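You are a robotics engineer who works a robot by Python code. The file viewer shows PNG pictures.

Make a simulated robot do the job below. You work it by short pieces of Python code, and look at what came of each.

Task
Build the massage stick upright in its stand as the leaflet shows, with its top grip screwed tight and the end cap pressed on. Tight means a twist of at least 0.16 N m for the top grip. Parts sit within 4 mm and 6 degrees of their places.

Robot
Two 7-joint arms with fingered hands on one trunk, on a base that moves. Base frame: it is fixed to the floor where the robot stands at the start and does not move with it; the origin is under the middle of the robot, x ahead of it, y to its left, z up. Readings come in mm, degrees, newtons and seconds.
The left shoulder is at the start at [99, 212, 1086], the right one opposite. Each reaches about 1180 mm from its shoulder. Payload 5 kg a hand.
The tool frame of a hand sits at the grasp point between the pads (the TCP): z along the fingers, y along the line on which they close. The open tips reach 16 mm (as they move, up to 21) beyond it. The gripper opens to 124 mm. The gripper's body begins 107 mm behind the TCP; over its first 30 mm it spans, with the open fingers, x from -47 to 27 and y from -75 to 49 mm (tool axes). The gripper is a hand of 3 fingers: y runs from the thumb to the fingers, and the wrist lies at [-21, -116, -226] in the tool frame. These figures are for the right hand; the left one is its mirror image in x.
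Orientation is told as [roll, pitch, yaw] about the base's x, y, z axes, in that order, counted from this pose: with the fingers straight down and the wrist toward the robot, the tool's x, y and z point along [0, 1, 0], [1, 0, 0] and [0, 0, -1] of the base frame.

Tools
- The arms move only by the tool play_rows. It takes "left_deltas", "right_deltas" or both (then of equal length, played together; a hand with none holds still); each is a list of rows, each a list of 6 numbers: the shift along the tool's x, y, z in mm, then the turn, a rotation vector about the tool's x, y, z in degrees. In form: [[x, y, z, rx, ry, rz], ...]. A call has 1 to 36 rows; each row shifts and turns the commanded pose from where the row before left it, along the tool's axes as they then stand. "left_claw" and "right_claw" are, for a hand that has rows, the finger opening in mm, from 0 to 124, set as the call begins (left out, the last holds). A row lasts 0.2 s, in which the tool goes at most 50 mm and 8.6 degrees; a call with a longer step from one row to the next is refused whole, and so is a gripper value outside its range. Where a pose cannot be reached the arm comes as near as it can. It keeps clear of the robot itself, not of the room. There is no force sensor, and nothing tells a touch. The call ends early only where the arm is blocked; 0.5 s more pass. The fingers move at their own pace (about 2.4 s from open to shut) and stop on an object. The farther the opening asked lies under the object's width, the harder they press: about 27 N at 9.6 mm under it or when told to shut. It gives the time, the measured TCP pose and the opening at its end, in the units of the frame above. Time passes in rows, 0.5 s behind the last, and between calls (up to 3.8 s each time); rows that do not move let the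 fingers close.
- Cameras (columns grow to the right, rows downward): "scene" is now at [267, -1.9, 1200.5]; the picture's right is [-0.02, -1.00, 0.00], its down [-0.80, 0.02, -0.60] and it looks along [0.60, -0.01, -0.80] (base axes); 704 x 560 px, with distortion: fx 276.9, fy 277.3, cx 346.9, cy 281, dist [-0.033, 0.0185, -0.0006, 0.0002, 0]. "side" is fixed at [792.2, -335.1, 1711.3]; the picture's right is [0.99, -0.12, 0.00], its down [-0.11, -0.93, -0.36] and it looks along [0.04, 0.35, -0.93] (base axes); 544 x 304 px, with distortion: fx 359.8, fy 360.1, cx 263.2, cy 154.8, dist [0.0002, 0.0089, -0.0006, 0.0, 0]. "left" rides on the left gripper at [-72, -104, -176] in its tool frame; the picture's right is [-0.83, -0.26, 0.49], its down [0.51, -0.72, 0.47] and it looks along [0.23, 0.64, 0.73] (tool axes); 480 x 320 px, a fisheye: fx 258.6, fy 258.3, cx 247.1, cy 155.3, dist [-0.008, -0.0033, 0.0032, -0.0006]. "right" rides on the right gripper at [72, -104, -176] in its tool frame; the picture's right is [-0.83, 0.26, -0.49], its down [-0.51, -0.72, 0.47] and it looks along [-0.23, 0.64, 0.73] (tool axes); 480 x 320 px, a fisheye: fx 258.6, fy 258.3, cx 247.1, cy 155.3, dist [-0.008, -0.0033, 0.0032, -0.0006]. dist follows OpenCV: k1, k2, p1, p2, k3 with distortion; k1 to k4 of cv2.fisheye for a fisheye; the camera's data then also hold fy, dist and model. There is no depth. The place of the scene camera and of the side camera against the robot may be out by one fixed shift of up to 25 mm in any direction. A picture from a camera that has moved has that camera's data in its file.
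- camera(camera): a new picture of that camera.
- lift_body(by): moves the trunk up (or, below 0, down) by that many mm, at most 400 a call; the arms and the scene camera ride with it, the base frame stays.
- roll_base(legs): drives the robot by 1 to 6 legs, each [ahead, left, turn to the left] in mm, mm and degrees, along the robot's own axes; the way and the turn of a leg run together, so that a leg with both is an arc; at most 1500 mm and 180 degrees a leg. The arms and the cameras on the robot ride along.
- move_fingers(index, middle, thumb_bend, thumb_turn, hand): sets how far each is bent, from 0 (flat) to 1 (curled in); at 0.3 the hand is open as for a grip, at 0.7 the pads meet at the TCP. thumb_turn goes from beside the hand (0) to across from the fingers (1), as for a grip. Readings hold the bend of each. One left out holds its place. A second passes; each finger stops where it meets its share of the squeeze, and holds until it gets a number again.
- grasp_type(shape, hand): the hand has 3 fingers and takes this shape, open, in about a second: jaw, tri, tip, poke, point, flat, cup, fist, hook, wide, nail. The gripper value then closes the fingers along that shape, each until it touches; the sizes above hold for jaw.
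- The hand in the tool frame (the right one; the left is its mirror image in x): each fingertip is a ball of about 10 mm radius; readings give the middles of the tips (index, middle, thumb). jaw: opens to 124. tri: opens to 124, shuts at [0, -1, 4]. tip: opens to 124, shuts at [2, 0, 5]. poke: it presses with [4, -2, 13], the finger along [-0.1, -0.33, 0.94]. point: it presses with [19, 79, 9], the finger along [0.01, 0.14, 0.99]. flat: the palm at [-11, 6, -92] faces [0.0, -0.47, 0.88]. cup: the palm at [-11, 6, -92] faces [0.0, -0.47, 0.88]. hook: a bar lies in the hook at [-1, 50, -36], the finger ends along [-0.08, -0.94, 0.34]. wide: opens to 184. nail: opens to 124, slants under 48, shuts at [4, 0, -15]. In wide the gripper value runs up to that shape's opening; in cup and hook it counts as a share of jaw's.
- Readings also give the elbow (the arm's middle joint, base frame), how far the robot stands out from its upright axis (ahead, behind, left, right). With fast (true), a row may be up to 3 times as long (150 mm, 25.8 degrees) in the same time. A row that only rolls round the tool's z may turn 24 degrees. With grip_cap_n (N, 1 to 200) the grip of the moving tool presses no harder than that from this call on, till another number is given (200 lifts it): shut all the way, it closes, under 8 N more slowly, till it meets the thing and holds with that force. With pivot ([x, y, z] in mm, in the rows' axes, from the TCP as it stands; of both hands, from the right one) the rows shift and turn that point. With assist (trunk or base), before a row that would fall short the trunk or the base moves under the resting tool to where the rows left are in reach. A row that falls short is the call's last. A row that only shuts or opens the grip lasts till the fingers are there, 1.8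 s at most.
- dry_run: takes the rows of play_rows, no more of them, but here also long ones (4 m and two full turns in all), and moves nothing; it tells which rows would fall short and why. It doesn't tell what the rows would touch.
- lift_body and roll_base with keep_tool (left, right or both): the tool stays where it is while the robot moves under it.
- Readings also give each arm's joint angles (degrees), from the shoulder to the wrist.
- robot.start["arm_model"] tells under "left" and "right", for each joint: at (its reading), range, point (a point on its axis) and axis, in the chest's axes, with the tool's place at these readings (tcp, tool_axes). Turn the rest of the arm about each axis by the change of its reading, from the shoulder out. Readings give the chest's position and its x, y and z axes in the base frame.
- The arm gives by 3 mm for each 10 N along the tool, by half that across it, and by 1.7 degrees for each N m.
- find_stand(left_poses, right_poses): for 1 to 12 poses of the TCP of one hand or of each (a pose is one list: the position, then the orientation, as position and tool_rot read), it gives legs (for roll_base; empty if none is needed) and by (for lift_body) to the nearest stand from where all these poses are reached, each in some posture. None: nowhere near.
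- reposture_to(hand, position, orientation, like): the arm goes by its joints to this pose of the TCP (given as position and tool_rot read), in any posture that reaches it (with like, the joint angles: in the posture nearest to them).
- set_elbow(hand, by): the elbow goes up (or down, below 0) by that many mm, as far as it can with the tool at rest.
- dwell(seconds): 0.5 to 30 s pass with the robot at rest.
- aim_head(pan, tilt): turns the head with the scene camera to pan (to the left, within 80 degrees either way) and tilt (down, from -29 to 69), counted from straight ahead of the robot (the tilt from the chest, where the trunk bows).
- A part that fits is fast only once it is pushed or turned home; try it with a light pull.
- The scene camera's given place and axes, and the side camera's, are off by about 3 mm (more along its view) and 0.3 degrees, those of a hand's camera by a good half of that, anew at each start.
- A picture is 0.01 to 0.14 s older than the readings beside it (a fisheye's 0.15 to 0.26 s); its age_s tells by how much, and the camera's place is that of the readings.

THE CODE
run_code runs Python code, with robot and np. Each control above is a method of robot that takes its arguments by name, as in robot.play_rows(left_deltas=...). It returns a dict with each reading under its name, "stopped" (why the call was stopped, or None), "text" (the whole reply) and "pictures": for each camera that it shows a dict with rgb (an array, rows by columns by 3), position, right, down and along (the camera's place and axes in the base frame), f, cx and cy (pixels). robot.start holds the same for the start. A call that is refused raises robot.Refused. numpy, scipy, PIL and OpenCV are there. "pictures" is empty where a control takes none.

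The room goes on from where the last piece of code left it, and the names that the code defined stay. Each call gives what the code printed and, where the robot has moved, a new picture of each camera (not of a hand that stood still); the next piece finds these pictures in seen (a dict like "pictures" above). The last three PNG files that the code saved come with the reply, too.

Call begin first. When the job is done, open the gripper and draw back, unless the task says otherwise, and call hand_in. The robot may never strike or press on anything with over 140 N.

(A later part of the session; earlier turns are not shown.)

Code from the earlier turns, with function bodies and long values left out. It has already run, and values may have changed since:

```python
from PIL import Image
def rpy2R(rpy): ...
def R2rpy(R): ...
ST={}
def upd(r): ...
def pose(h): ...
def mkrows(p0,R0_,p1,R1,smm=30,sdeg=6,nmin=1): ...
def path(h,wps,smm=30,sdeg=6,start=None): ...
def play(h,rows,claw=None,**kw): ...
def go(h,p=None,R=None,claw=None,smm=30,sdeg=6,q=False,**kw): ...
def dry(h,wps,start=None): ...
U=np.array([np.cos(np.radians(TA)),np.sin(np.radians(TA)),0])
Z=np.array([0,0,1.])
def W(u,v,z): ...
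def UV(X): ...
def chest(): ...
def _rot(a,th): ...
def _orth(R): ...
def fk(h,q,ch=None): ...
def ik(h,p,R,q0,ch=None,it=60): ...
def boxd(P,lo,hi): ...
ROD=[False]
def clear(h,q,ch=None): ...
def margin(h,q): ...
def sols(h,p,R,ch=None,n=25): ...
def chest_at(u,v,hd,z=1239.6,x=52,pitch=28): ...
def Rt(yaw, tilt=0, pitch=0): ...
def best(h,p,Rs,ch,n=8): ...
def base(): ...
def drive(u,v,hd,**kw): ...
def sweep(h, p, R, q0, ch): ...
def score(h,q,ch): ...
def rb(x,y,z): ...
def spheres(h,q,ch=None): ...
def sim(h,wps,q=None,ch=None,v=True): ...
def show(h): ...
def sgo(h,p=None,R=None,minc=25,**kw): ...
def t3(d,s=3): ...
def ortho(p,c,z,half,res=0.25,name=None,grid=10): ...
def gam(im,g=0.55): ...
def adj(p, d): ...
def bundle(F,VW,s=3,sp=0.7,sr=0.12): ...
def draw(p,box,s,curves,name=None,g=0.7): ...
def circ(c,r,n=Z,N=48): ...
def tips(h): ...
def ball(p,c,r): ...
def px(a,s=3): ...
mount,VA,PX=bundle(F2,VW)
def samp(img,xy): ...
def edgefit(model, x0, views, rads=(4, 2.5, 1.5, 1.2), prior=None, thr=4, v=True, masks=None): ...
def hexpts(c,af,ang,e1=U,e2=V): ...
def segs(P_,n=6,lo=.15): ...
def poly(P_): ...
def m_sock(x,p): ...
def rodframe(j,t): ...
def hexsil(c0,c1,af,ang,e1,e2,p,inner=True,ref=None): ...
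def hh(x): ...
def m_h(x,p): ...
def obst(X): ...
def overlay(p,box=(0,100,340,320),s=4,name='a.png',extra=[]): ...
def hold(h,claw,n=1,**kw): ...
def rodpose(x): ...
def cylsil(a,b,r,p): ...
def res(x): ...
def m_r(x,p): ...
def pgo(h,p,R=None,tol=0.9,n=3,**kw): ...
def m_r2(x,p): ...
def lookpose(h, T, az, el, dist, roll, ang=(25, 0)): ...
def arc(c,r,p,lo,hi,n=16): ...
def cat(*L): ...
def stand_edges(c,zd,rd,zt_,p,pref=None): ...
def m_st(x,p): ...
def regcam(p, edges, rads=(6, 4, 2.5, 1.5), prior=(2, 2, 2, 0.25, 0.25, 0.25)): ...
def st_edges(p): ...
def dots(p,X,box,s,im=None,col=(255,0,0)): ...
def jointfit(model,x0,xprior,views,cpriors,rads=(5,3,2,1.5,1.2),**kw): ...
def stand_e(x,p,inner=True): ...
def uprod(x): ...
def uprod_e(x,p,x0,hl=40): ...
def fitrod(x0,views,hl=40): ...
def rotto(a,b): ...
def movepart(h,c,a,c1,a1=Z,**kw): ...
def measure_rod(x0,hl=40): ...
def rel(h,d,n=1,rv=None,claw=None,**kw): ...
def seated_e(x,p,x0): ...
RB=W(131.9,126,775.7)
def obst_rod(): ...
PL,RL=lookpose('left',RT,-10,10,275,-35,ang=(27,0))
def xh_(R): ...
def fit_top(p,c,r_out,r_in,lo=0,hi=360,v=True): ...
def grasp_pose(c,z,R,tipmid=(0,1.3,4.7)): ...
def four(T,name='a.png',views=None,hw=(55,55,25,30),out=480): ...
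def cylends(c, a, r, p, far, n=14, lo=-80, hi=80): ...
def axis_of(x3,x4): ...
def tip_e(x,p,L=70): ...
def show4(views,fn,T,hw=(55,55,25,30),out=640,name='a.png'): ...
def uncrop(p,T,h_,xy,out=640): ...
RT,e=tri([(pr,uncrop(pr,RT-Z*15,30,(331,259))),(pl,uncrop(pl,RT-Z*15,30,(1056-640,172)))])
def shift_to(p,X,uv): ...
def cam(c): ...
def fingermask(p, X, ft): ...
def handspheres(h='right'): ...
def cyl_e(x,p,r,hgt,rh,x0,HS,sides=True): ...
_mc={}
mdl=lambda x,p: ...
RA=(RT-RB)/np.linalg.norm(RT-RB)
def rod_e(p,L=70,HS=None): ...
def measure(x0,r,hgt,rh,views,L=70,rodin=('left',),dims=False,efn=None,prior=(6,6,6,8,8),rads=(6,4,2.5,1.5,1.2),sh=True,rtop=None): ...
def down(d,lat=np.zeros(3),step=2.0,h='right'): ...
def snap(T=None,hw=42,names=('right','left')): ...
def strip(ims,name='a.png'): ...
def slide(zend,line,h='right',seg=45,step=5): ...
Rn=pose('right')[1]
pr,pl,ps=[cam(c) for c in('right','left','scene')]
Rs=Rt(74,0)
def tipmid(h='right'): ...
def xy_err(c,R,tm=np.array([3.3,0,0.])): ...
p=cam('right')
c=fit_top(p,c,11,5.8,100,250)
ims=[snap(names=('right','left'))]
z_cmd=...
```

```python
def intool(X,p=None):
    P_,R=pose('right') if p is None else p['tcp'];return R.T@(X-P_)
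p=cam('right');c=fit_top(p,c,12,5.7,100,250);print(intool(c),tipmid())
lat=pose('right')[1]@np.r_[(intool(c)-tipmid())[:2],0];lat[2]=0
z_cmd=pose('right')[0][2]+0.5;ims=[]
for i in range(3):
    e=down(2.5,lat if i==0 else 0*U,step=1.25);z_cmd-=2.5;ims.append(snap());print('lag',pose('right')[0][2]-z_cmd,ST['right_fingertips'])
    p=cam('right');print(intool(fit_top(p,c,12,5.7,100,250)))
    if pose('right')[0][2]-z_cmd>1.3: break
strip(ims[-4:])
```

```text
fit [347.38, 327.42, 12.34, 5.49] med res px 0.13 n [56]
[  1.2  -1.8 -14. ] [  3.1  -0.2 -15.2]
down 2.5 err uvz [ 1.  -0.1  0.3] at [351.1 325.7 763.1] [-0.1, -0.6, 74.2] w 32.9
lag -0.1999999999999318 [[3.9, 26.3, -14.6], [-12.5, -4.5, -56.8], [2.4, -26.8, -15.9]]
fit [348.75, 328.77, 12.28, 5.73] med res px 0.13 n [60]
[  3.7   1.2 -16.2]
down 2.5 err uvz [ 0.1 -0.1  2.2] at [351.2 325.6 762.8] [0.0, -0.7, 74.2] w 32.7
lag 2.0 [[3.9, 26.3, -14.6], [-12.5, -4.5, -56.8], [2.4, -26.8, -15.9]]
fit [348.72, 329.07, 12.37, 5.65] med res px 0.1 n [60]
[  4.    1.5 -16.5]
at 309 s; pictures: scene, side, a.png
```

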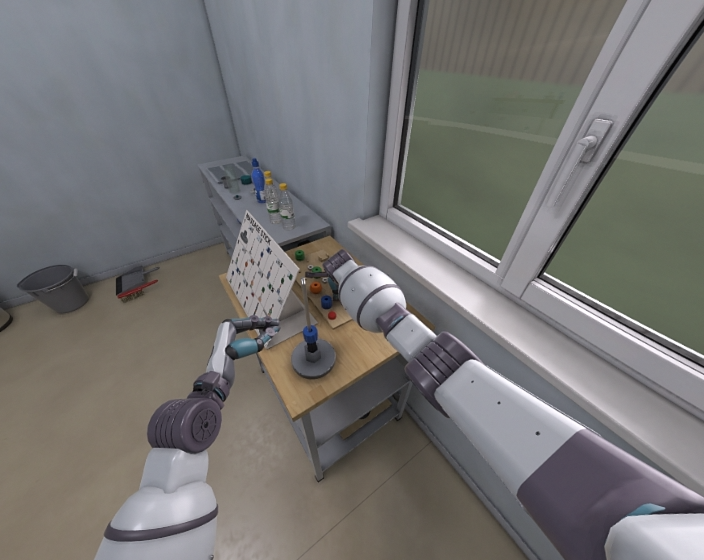

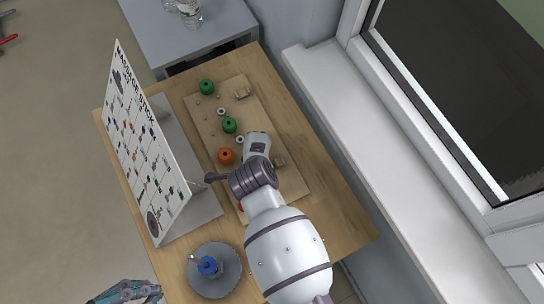

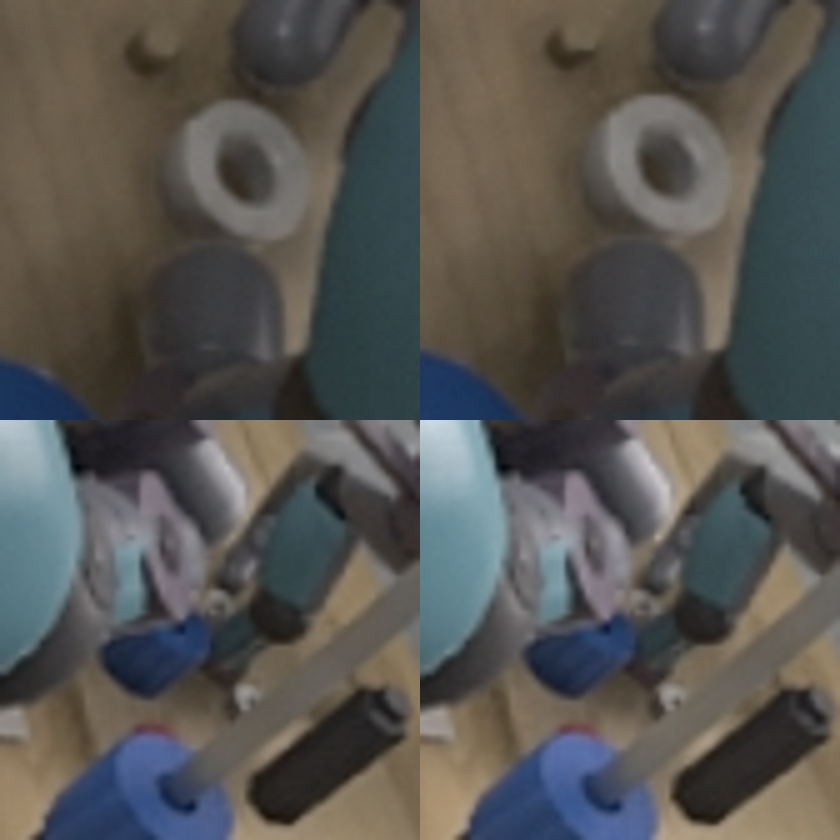

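```python
rel('right',Z*1.5,1)
hold('right',0,3,grip_cap_n=6)
ims=[snap()]
rel('right',Z*16,2);ims.append(snap());print(ST['right_fingertips'])
rel('right',Z*64,8);ims.append(snap());print(ST['right_fingertips'])
strip(ims)
```

```text
right UV [351.  325.3 762.8] [ 0.  -0.7 74.2] w 34.3 j [ 56.   6. -37.  48.   6. -55.  41.] elb [ 241. -216. 1058.] (35, 'grip', 'hand') t 309.2
w 20.2 [[5.4, 18.4, -15.4], [-13.0, -4.5, -66.8], [2.9, -22.2, -17.0]]
right UV [352.7 325.4 778.5] [-0.2 -0.4 74. ] w 19.1 j [ 56.   7. -37.  49.   7. -57.  40.] elb [ 246. -221. 1055.] (41, 'grip', 'hand') t 312.3
[[5.4, 18.4, -15.3], [-12.6, -2.6, -70.6], [2.9, -22.2, -17.0]]
right UV [352.7 324.6 842.9] [-0.2 -0.4 74.1] w 19.1 j [ 58.   9. -37.  58.   9. -65.  39.] elb [ 264. -221. 1062.] (43, 'leaf', 'cam') t 315.0
[[5.4, 18.4, -15.3], [-12.6, -2.6, -70.6], [2.9, -22.2, -17.0]]
at 316 s; pictures: scene, right, side, a.png
```

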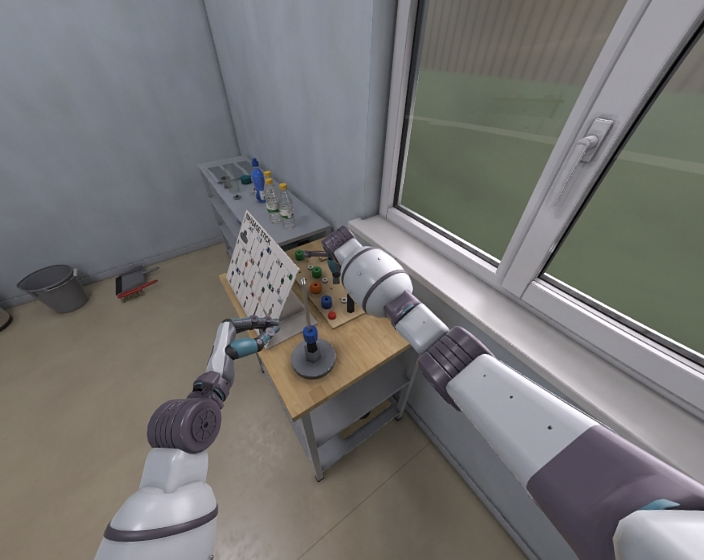

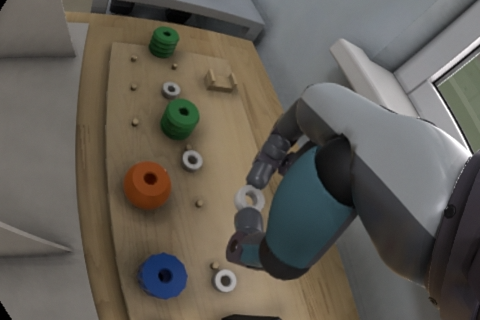

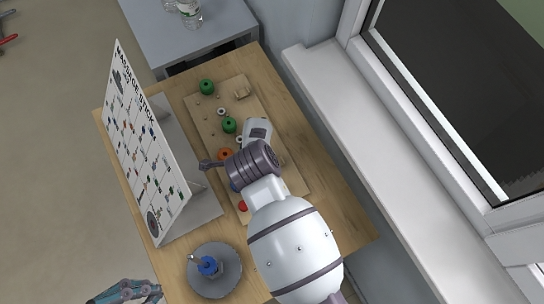

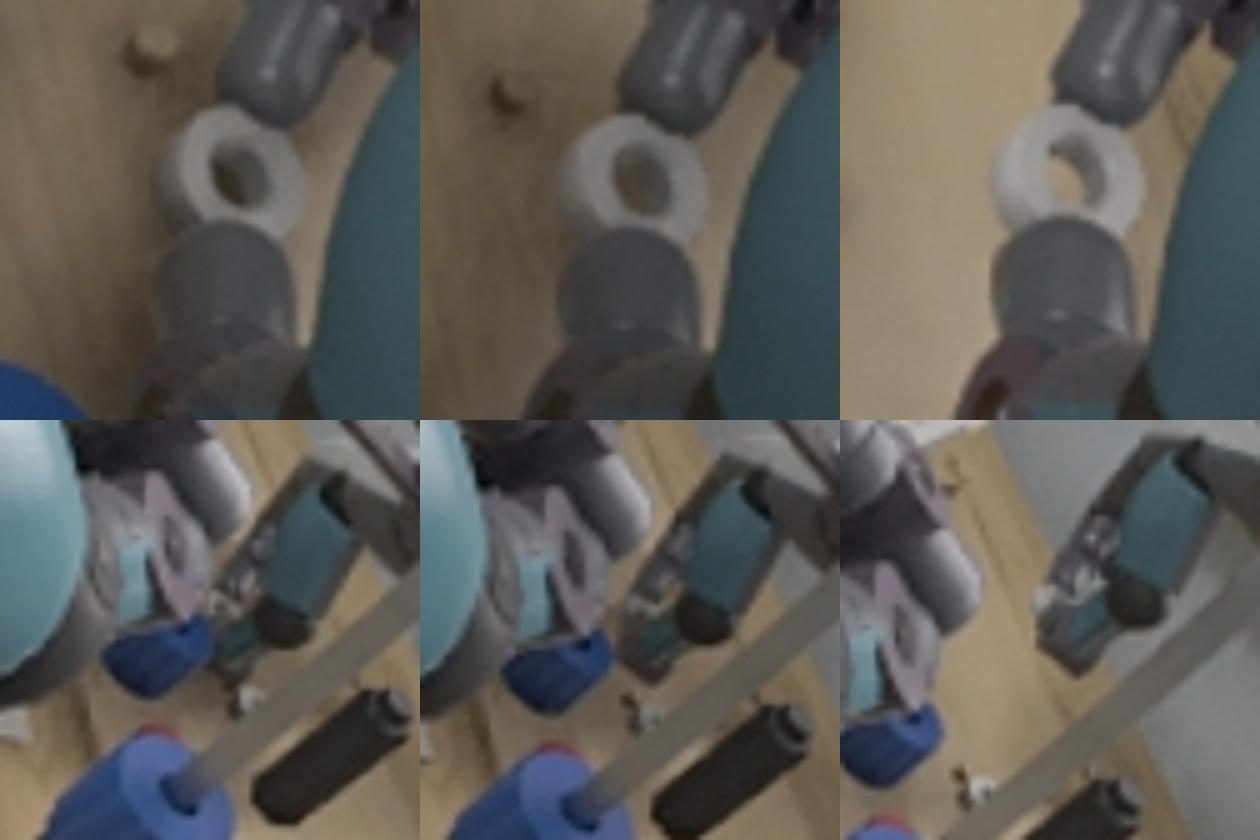

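```python
Rv=Rt(100,0)
sim('right',[(W(330,300,980),Rt(85,0)),(W(250,170,1110),Rv),(RT+Z*8-xh_(Rv)*45,Rv)])
sgo('right',W(330,300,980),Rt(85,0),smm=14,sdeg=2)
sgo('right',W(260,180,1110),Rv,smm=14,sdeg=2)
ROD[0]=0
sgo('right',RT+Z*8-xh_(Rv)*45,Rv,smm=10,sdeg=2)
sgo('left',PL,RL,smm=12,sdeg=3)
robot.dwell(seconds=0.5)
pr,pl,ps,pd=[cam(c) for c in('right','left','scene','side')]
four(RT+Z*10-xh_(Rv)*20,views=[pr,pl,ps,pd],out=600)
```

```text
sim ok True worst (39, 'leaf', 'cam') margin 13 [  52.3   21.2  -34.2  117.3   28.9 -102.5   31.5] [ 333.2 -305.3 1047.6]
right UV [329.6 300.9 979.1] [ 0.1  0.3 85.1] w 18.8 j [ 59.  14. -35.  75.  19. -78.  29.] elb [ 304. -234. 1080.] (97, 'rod', 'fore') t 318.3
right UV [ 259.   181.  1107.2] [ 0.  -0.5 99.4] w 18.9 j [ 57.  22. -32. 104.  31. -95.  24.] elb [ 349. -289. 1080.] (132, 'rod', 'hand') t 321.6
right UV [ 177.6  114.8 1104.7] [  0.    0.5 100.4] w 18.9 j [  52.   21.  -34.  117.   29. -103.   31.] elb [ 333. -305. 1045.] (135, 'sill', 'upper') t 324.2
left UV [  40.   193.9 1016.8] [-61.2 -11.5  70.9] w 0.3 j [ 30.  41. -24. 100. 100. -43.   6.] elb [-532.  -67. 1027.] (167, 'leaf', 'hand') t 327.7
at 328 s; pictures: scene, right, left, side, a.png
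```

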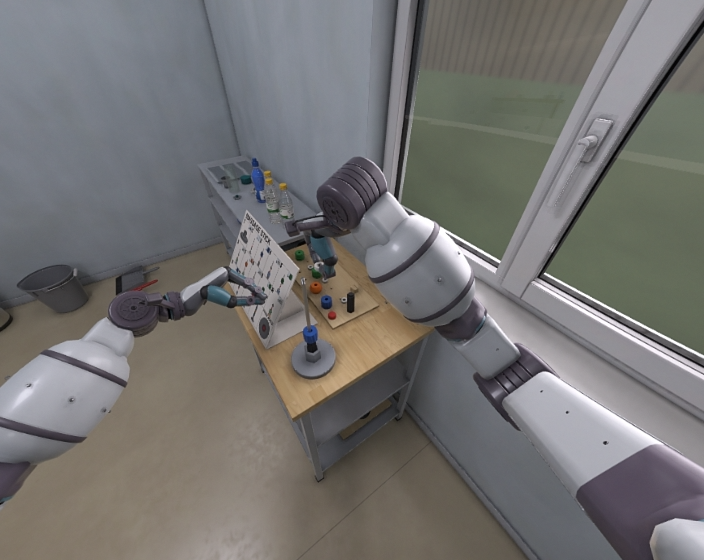

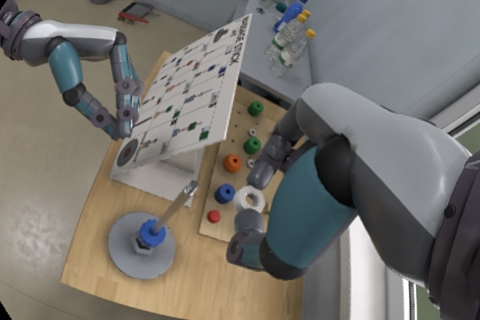

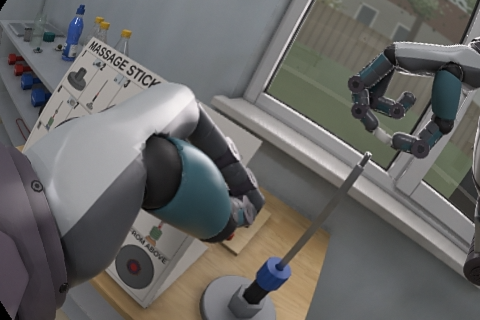

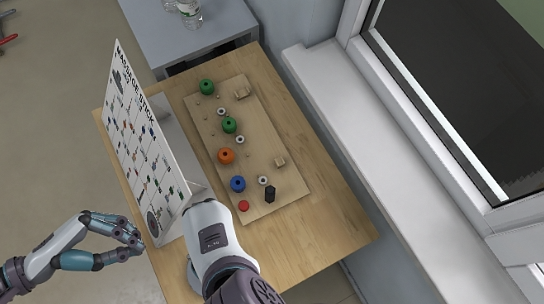

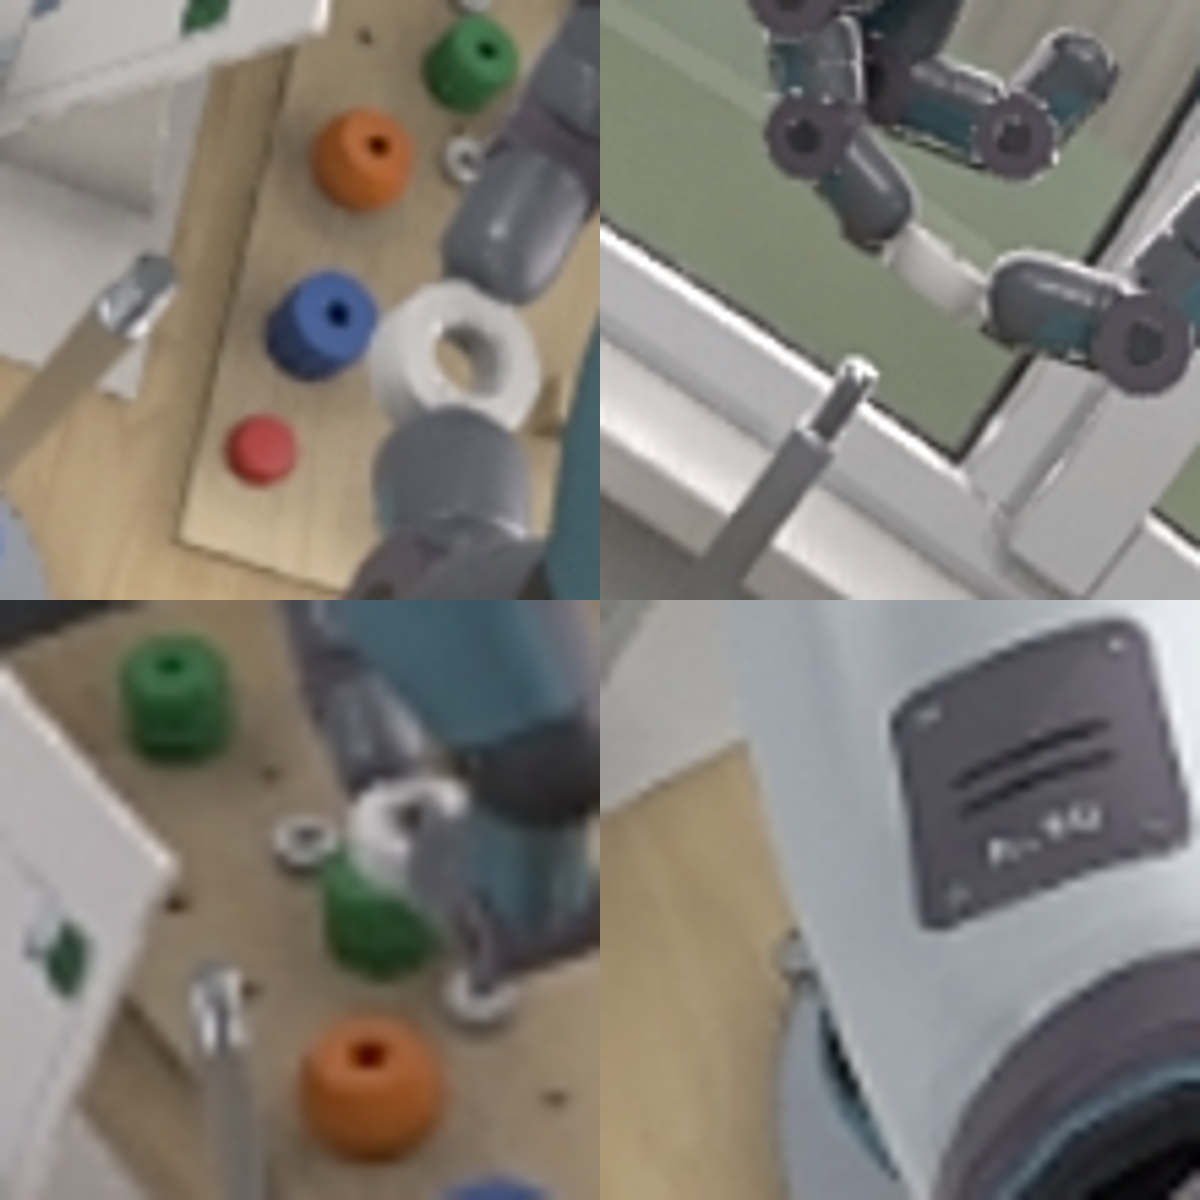

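```python
def find_rod(views,L=90):
    global RT,RA
    t0=UV(RT);HS=handspheres()
    def one(x,p):
        t=W(x[0],x[1],t0[2]);a=axis_of(x[2],x[3]);return segs(cylsil(t-a*17,t-a*L,4.8,p),14,.05)
    x0=np.r_[t0[:2],0,0];M={id(p):fingermask(p,one(x0,p)[0],HS) for p in views}
    x=edgefit(lambda x,p:tuple(e[M[id(p)]] for e in one(x,p)),x0,views,rads=(5,3,2,1.5),prior=[6,6,1,1]);RT=W(x[0],x[1],t0[2]);RA=axis_of(x[2],x[3])
def spc_e(x,p,r,hgt,rh,x0,HS):
    def one(x):
        c=W(*x[:3]);a=axis_of(x[3],x[4]);t=c+a*hgt
        if p['name']=='right':
            L_=[cylends(t,a,r,p,True,20,-90,90),cylends(t,a,rh,p,True,20,-170,170),cylends(c,a,r,p,False,14,-85,85),segs(cylsil(c,t,r,p),3,.25)]
        else:
            hc=UV(p['position'])[2]
            L_=[cylends(t,a,r,p,hc>x0[2]+hgt,12,-65,65),cylends(c,a,r,p,hc<x0[2],12,-65,65),segs(cylsil(c,t,r,p),4,.15)]
        return cat(*L_)
    X,T=one(x);key=(id(p),tuple(x0))
    if key not in _mc: _mc[key]=fingermask(p,one(x0)[0],HS)
    return X[_mc[key]],T[_mc[key]]
_hs=handspheres
def handspheres(h='right'):
    if ST[h+'_shape']!='nail': return _hs(h)
    P_,R=pose(h);f=np.array(ST[h+'_fingertips']);S=[]
    for pts,rs in(([f[0],f[0]+[0,17,-10],f[0]+[0,27,-32],np.array([f[0][0],42,-88])],(8.5,11,12)),([f[2],f[2]+[0,-24,-6],np.array([-3,-52,-52]),np.array([-8,-48,-100])],(9,12.5,19))):
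        for a,b,r in zip(pts[:-1],pts[1:],rs): S+=[(a+t*(b-a),r) for t in np.linspace(0,1,6)]
    return [(P_+R@c,r) for c,r in S]
find_rod([pr,pl]);print(UV(RT))
P_,R_=pose('right');x0=np.r_[UV(P_+R_@np.array([4,-1,-6.5])),0,0]
xc,c,a=measure(x0,12,10,5.7,[pr,pl],rodin=('left','right'),efn=spc_e,dims=True,rads=(4,2.5,1.5,1.2))
print(intool(c))
```

```text
fit [132.28, 124.61, 0.38, -0.12] med res px 0.09 n [27, 26]
[ 132.3  124.6 1096.1]
x [173.46, 113.8, 1111.29, -0.25, -1.3, 12.12, 9.18] cams [[0.1, -0.1, -0.3, 0.0, 0.0, -0.0], [0.8, -1.2, -0.1, 0.0, 0.0, -0.0]]
bottom - tip (u,v,z) [41.18, -10.81, 15.23] lean [-0.3 -1.3]
[ 3.7 -1.7 -6.8]
at 328 s; pictures: a.png
```

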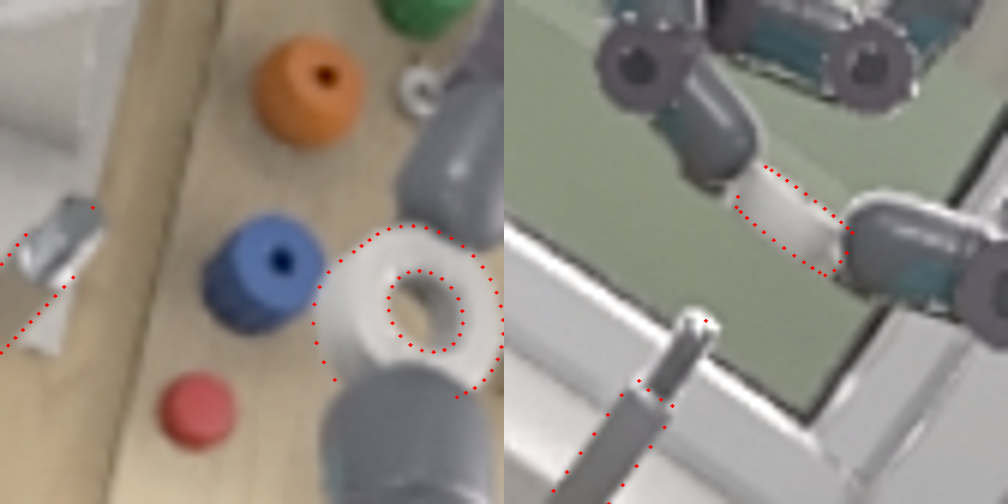

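```python
movepart('right',c,a,RT+Z*6,a,smm=6)
def two(): robot.dwell(seconds=0.5);return [cam('right'),cam('left')]
def meas_sp(gap):
    return measure(np.r_[UV(RT)+[0,0,gap],0,0],12.1,9.3,5.7,two(),rodin=('left','right'),efn=spc_e,rads=(4,2.5,1.5,1.2))
xc,c,a=meas_sp(6)
```

```text
right UV [ 137.3  126.1 1095.9] [  0.    0.5 100.5] w 18.9 j [  53.   18.  -37.  116.   26. -103.   33.] elb [ 310. -286. 1045.] (152, 'sill', 'upper') t 330.2
x [132.31, 127.15, 1102.41, -0.21, -1.02] cams [[-0.8, -0.5, -0.0, 0.0, -0.0, 0.0], [0.7, -1.1, 0.0, 0.0, 0.0, -0.0]]
bottom - tip (u,v,z) [0.03, 2.54, 6.35] lean [-0.2 -1. ]
at 331 s; pictures: scene, right, side, a.png
```

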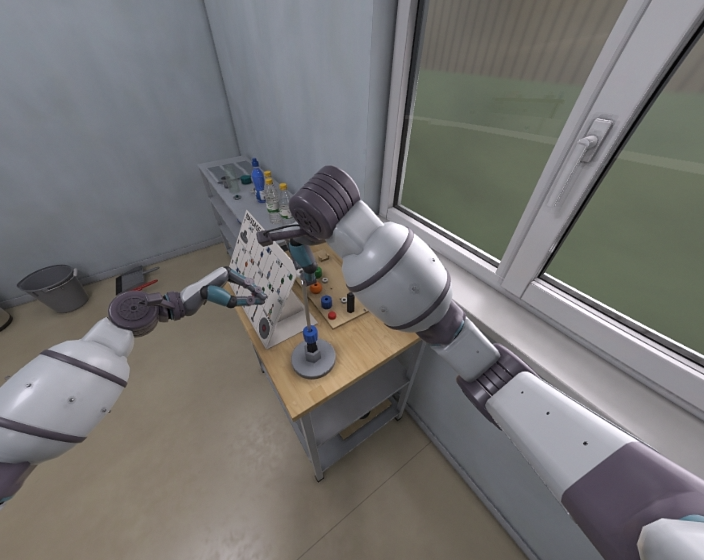

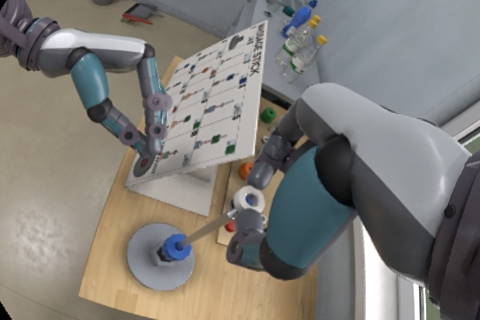

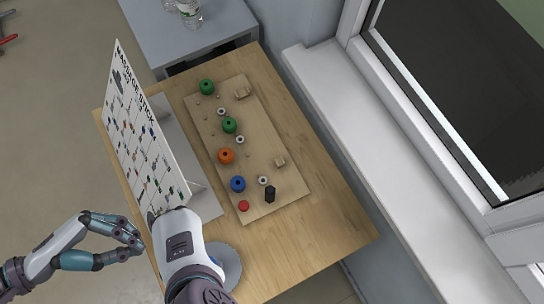

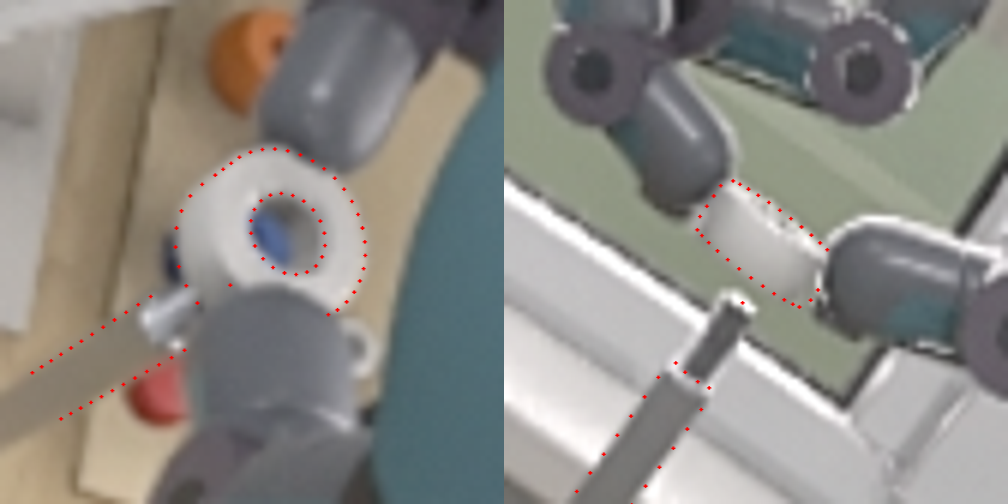

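```python
def center_over(measfn,gap,tol=0.8,n=4):
    for i in range(n):
        xc,c,a=measfn(gap);d=RT-c;gap=-d[2];d[2]=0
        if np.linalg.norm(d)<tol: break
        if i<n-1: rel('right',d*0.85,2)
    return xc,c,a
down(2,np.r_[(RT-c)[:2],0])
xc,c,a=center_over(meas_sp,4.3)
gap=c[2]-RT[2]
if np.linalg.norm((RT-c)[:2])<1.2:
    ims=[]
    for d in(gap+9,):
        e=down(d,np.r_[(RT-c)[:2],0]*0.7);ims.append(snap())
    xc,c,a=meas_sp(-9)
```

```text
down 2 err uvz [-1.3  0.6  0.3] at [ 136.   124.2 1094.2] [0.0, 0.5, 100.5] w 18.9
x [132.43, 124.6, 1101.47, -0.93, -0.2] cams [[0.3, -2.2, -0.2, 0.0, 0.0, -0.0], [1.9, -2.6, 0.1, 0.0, 0.0, -0.0]]
bottom - tip (u,v,z) [0.15, -0.01, 5.41] lean [-0.9 -0.2]
down 14.413124031188318 err uvz [ 1.1 -1.4  0.2] at [ 137.   122.8 1080. ] [0.0, 0.5, 100.5] w 18.9
x [133.32, 124.38, 1085.39, -1.91, -0.82] cams [[-0.6, -1.0, 0.1, 0.0, -0.0, 0.0], [0.2, -0.6, -0.2, 0.0, 0.0, -0.0]]
bottom - tip (u,v,z) [1.04, -0.23, -10.67] lean [-1.9 -0.8]
at 335 s; pictures: scene, right, side, a.png
```

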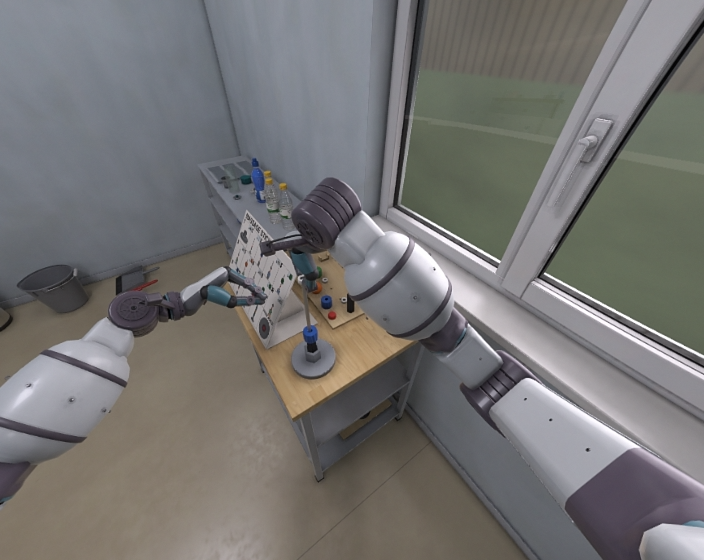

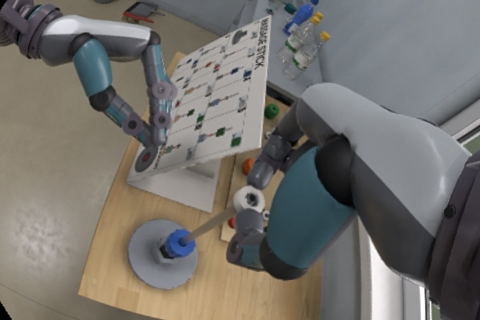

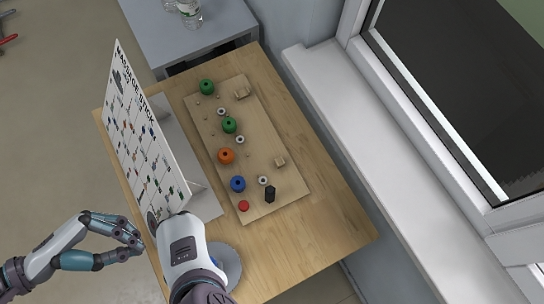

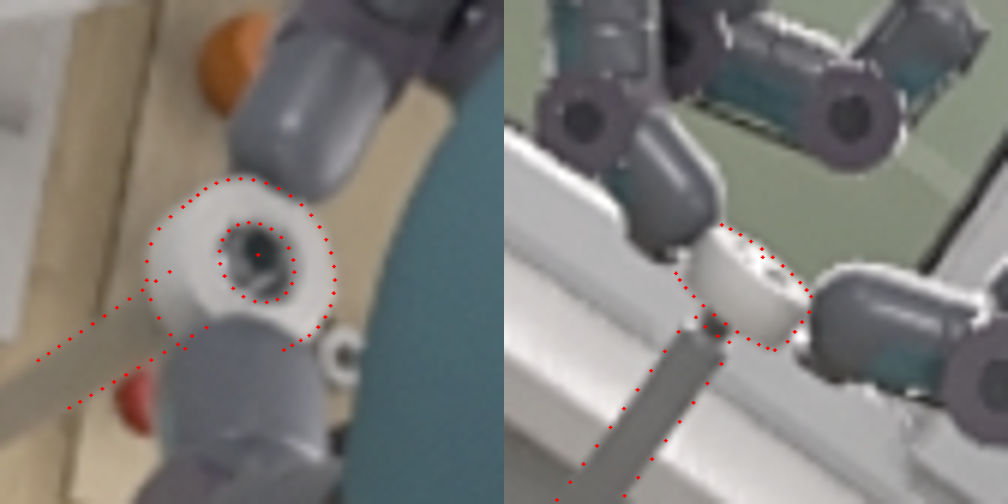

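```python
down(17,np.r_[(RT-c)[:2],0]*0.8)
ims=[snap()]
SPC=np.array([3.7,-1.7,-11.5])
def tilt_about(pt,deg,n):
    r=play('right',[[0,0,0,0,deg/n,0]]*n,pivot=[float(x) for x in pt]);show('right');P_,R_=pose('right');print('centre',UV(P_+R_@pt))
P_,R_=pose('right');print('centre',UV(P_+R_@SPC))
tilt_about(SPC,10,10);ims.append(snap())
tilt_about(SPC,10,10);ims.append(snap())
strip(ims)
```

```text
down 17 err uvz [-1.   1.  -0.3] at [ 135.2  124.  1062.7] [0.1, 0.5, 100.5] w 18.9
centre [ 131.3  123.1 1074.2]
right UV [ 133.1  125.3 1062.5] [  9.9   0.4 100.3] w 18.9 j [ 47.  19. -33. 116.  31. -96.  35.] elb [ 305. -323. 1011.] (146, 'sill', 'upper') t 339.4
centre [ 131.2  124.  1074.5]
right UV [ 131.8  123.9 1062.6] [ 19.8   0.3 100.5] w 19.0 j [ 43.  18. -27. 116.  37. -91.  35.] elb [ 292. -343.  994.] (151, 'sill', 'upper') t 342.3
centre [ 131.9  122.2 1074.7]
at 343 s; pictures: scene, right, side, a.png
```

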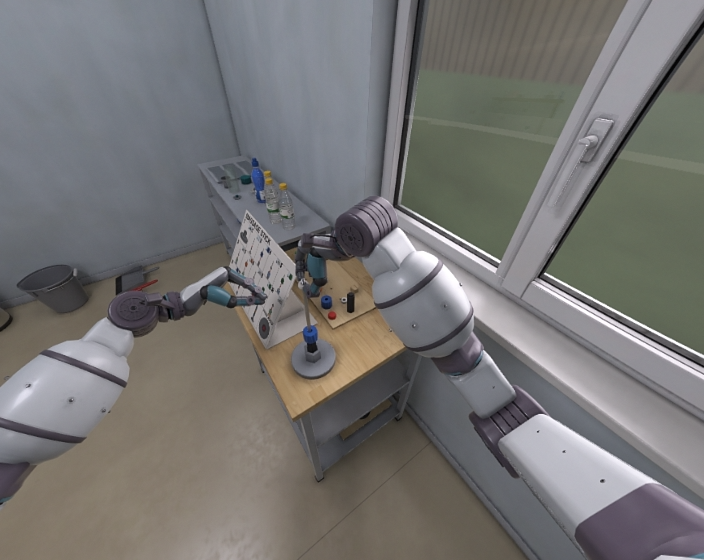

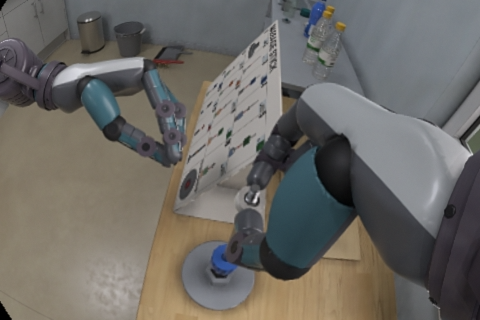

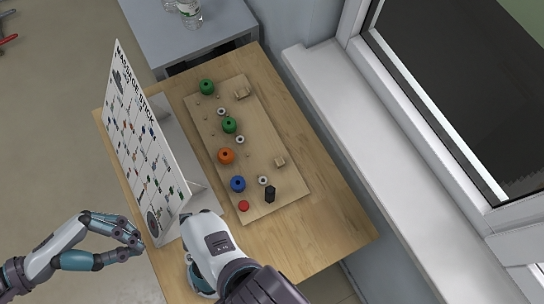

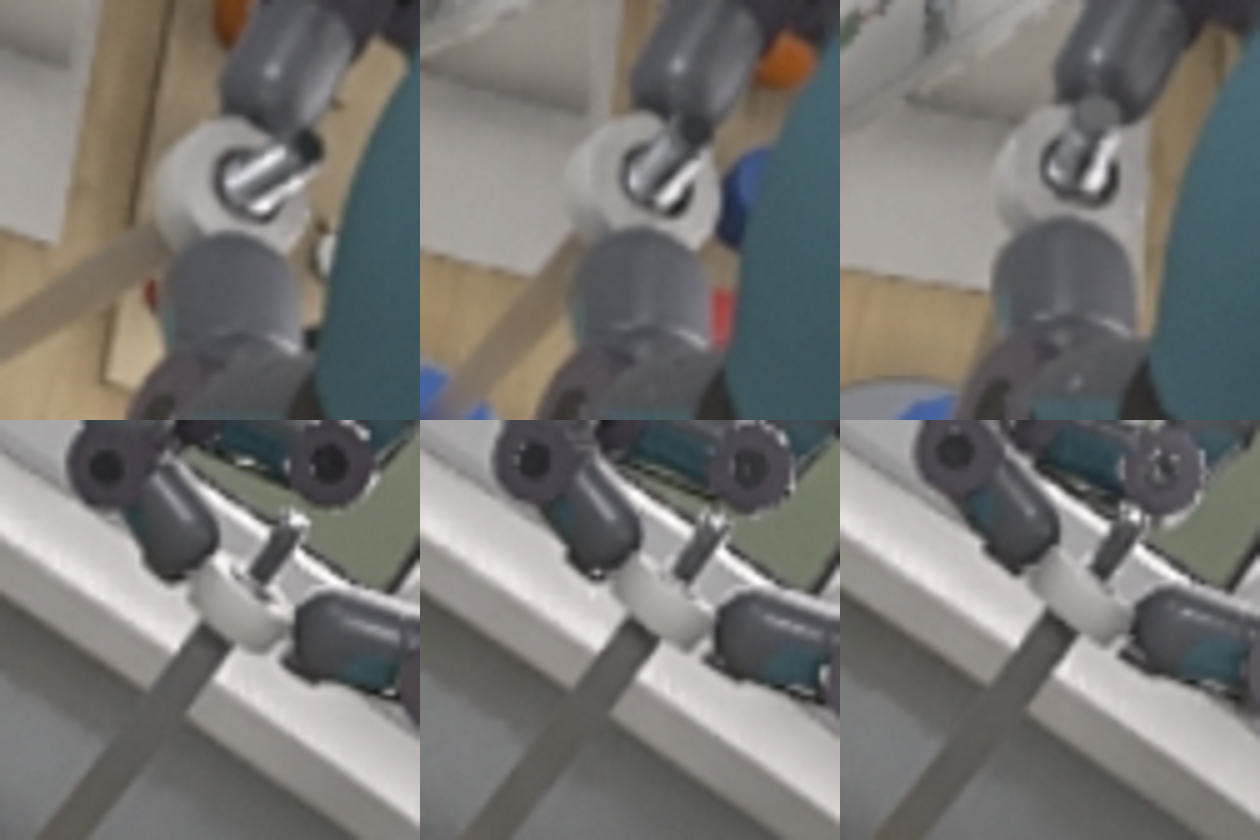

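```python
P_,R_=pose('right');line=P_+np.r_[(RT-(P_+R_@SPC))[:2],0]*0.5
ims=slide(1030,line,seg=35,step=4)
ims+=slide(898,line,seg=45,step=5)
strip(ims[-4:])
```

```text
down 32.59999999999991 err uvz [-1.2 -0.5  1. ] at [ 130.7  124.2 1031. ] [19.8, 0.3, 100.5] w 19.0
down 45 err uvz [0.6 0.9 0.2] at [132.2 125.8 986.2] [19.8, 0.3, 100.5] w 19.0
down 45 err uvz [ 1.5 -1.2 -1.4] at [133.6 124.  939.8] [19.8, 0.3, 100.5] w 19.0
down 41.799999999999955 err uvz [-2.4 -0.3  0.3] at [130.1 124.4 898.3] [19.8, 0.3, 100.5] w 19.0
at 353 s; pictures: scene, right, side, a.png
```

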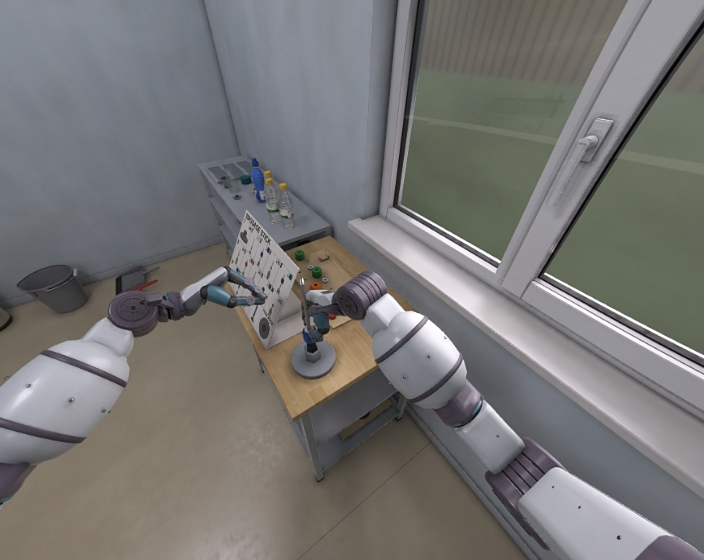

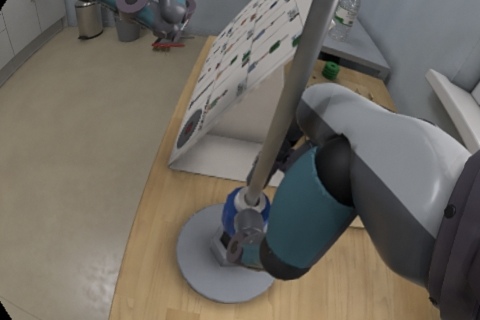

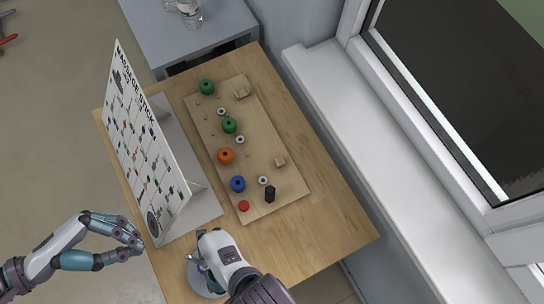

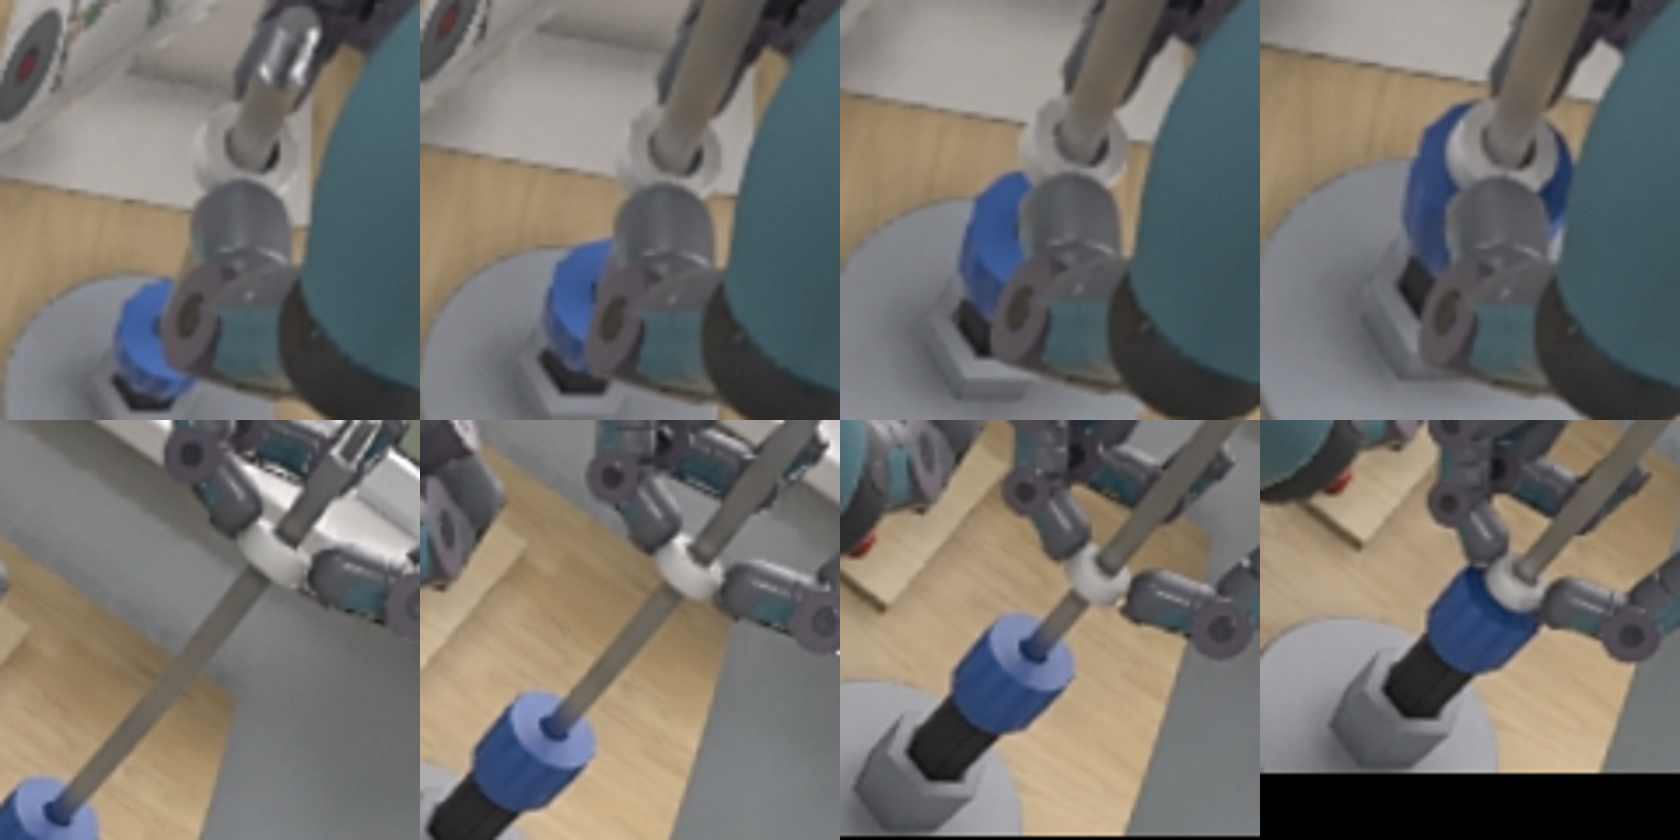

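```python
down(2,step=1)
hold('right',44,2)
Rn=pose('right')[1]
rel('right',-xh_(Rn)*70+Z*30,9)
ROD[0]=1100
im=snap(W(132,124,900),50,('left',))
sgo('right',W(260,170,960),Rt(85,27),smm=14,sdeg=2.5)
r=upd(robot.grasp_type(shape='tri',hand='right'))
sgo('right',W(270,300,940),Rt(80,27),smm=16,claw=50)
r=drive(-110,-340,85,keep_tool='left')
Rk=Rt(78,27)
sgo('right',PX['g2']+Z*50-xh_(Rk)*35,Rk,smm=12,sdeg=2)
robot.dwell(seconds=0.5);p=cam('right')
overlay(p,(100,100,340,320),4.5,'b.png');strip([im])
```

```text
down 2 err uvz [-0.2  0.8  1.3] at [129.9 125.3 897.6] [19.8, 0.3, 100.5] w 19.0
w 44.9 [[3.2, 31.9, -14.3], [-13.4, -5.4, -57.0], [3.4, -33.3, -16.4]]
right UV [199.6 113.3 927.8] [ 19.8   0.3 100.5] w 44.3 j [ 33.  24. -26. 108.  39. -75.  25.] elb [ 306. -429.  970.] (132, 'leaf', 'hand') t 358.0
right UV [261.  169.6 960.6] [27.2  0.  85.1] w 44.3 j [ 36.  21. -20. 102.  35. -73.  35.] elb [ 296. -393.  974.] (75, 'rod', 'cam') t 360.3
right UV [268.7 298.  938.9] [27.2  0.5 79.9] w 48.9 j [ 48.  12. -23.  80.  28. -66.  36.] elb [ 263. -286. 1009.] (81, 'rod', 'cam') t 363.7
base [-112.  -344.1] 85.1 t 366.7
right UV [362.5 435.6 852.8] [27.2 -0.2 78.2] w 48.7 j [ 51.  12. -26.  62.  33. -52.  30.] elb [ 306. -162. 1029.] (77, 'sill', 'hand') t 368.9
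at 369 s; pictures: scene, right, side, b.png, a.png
```

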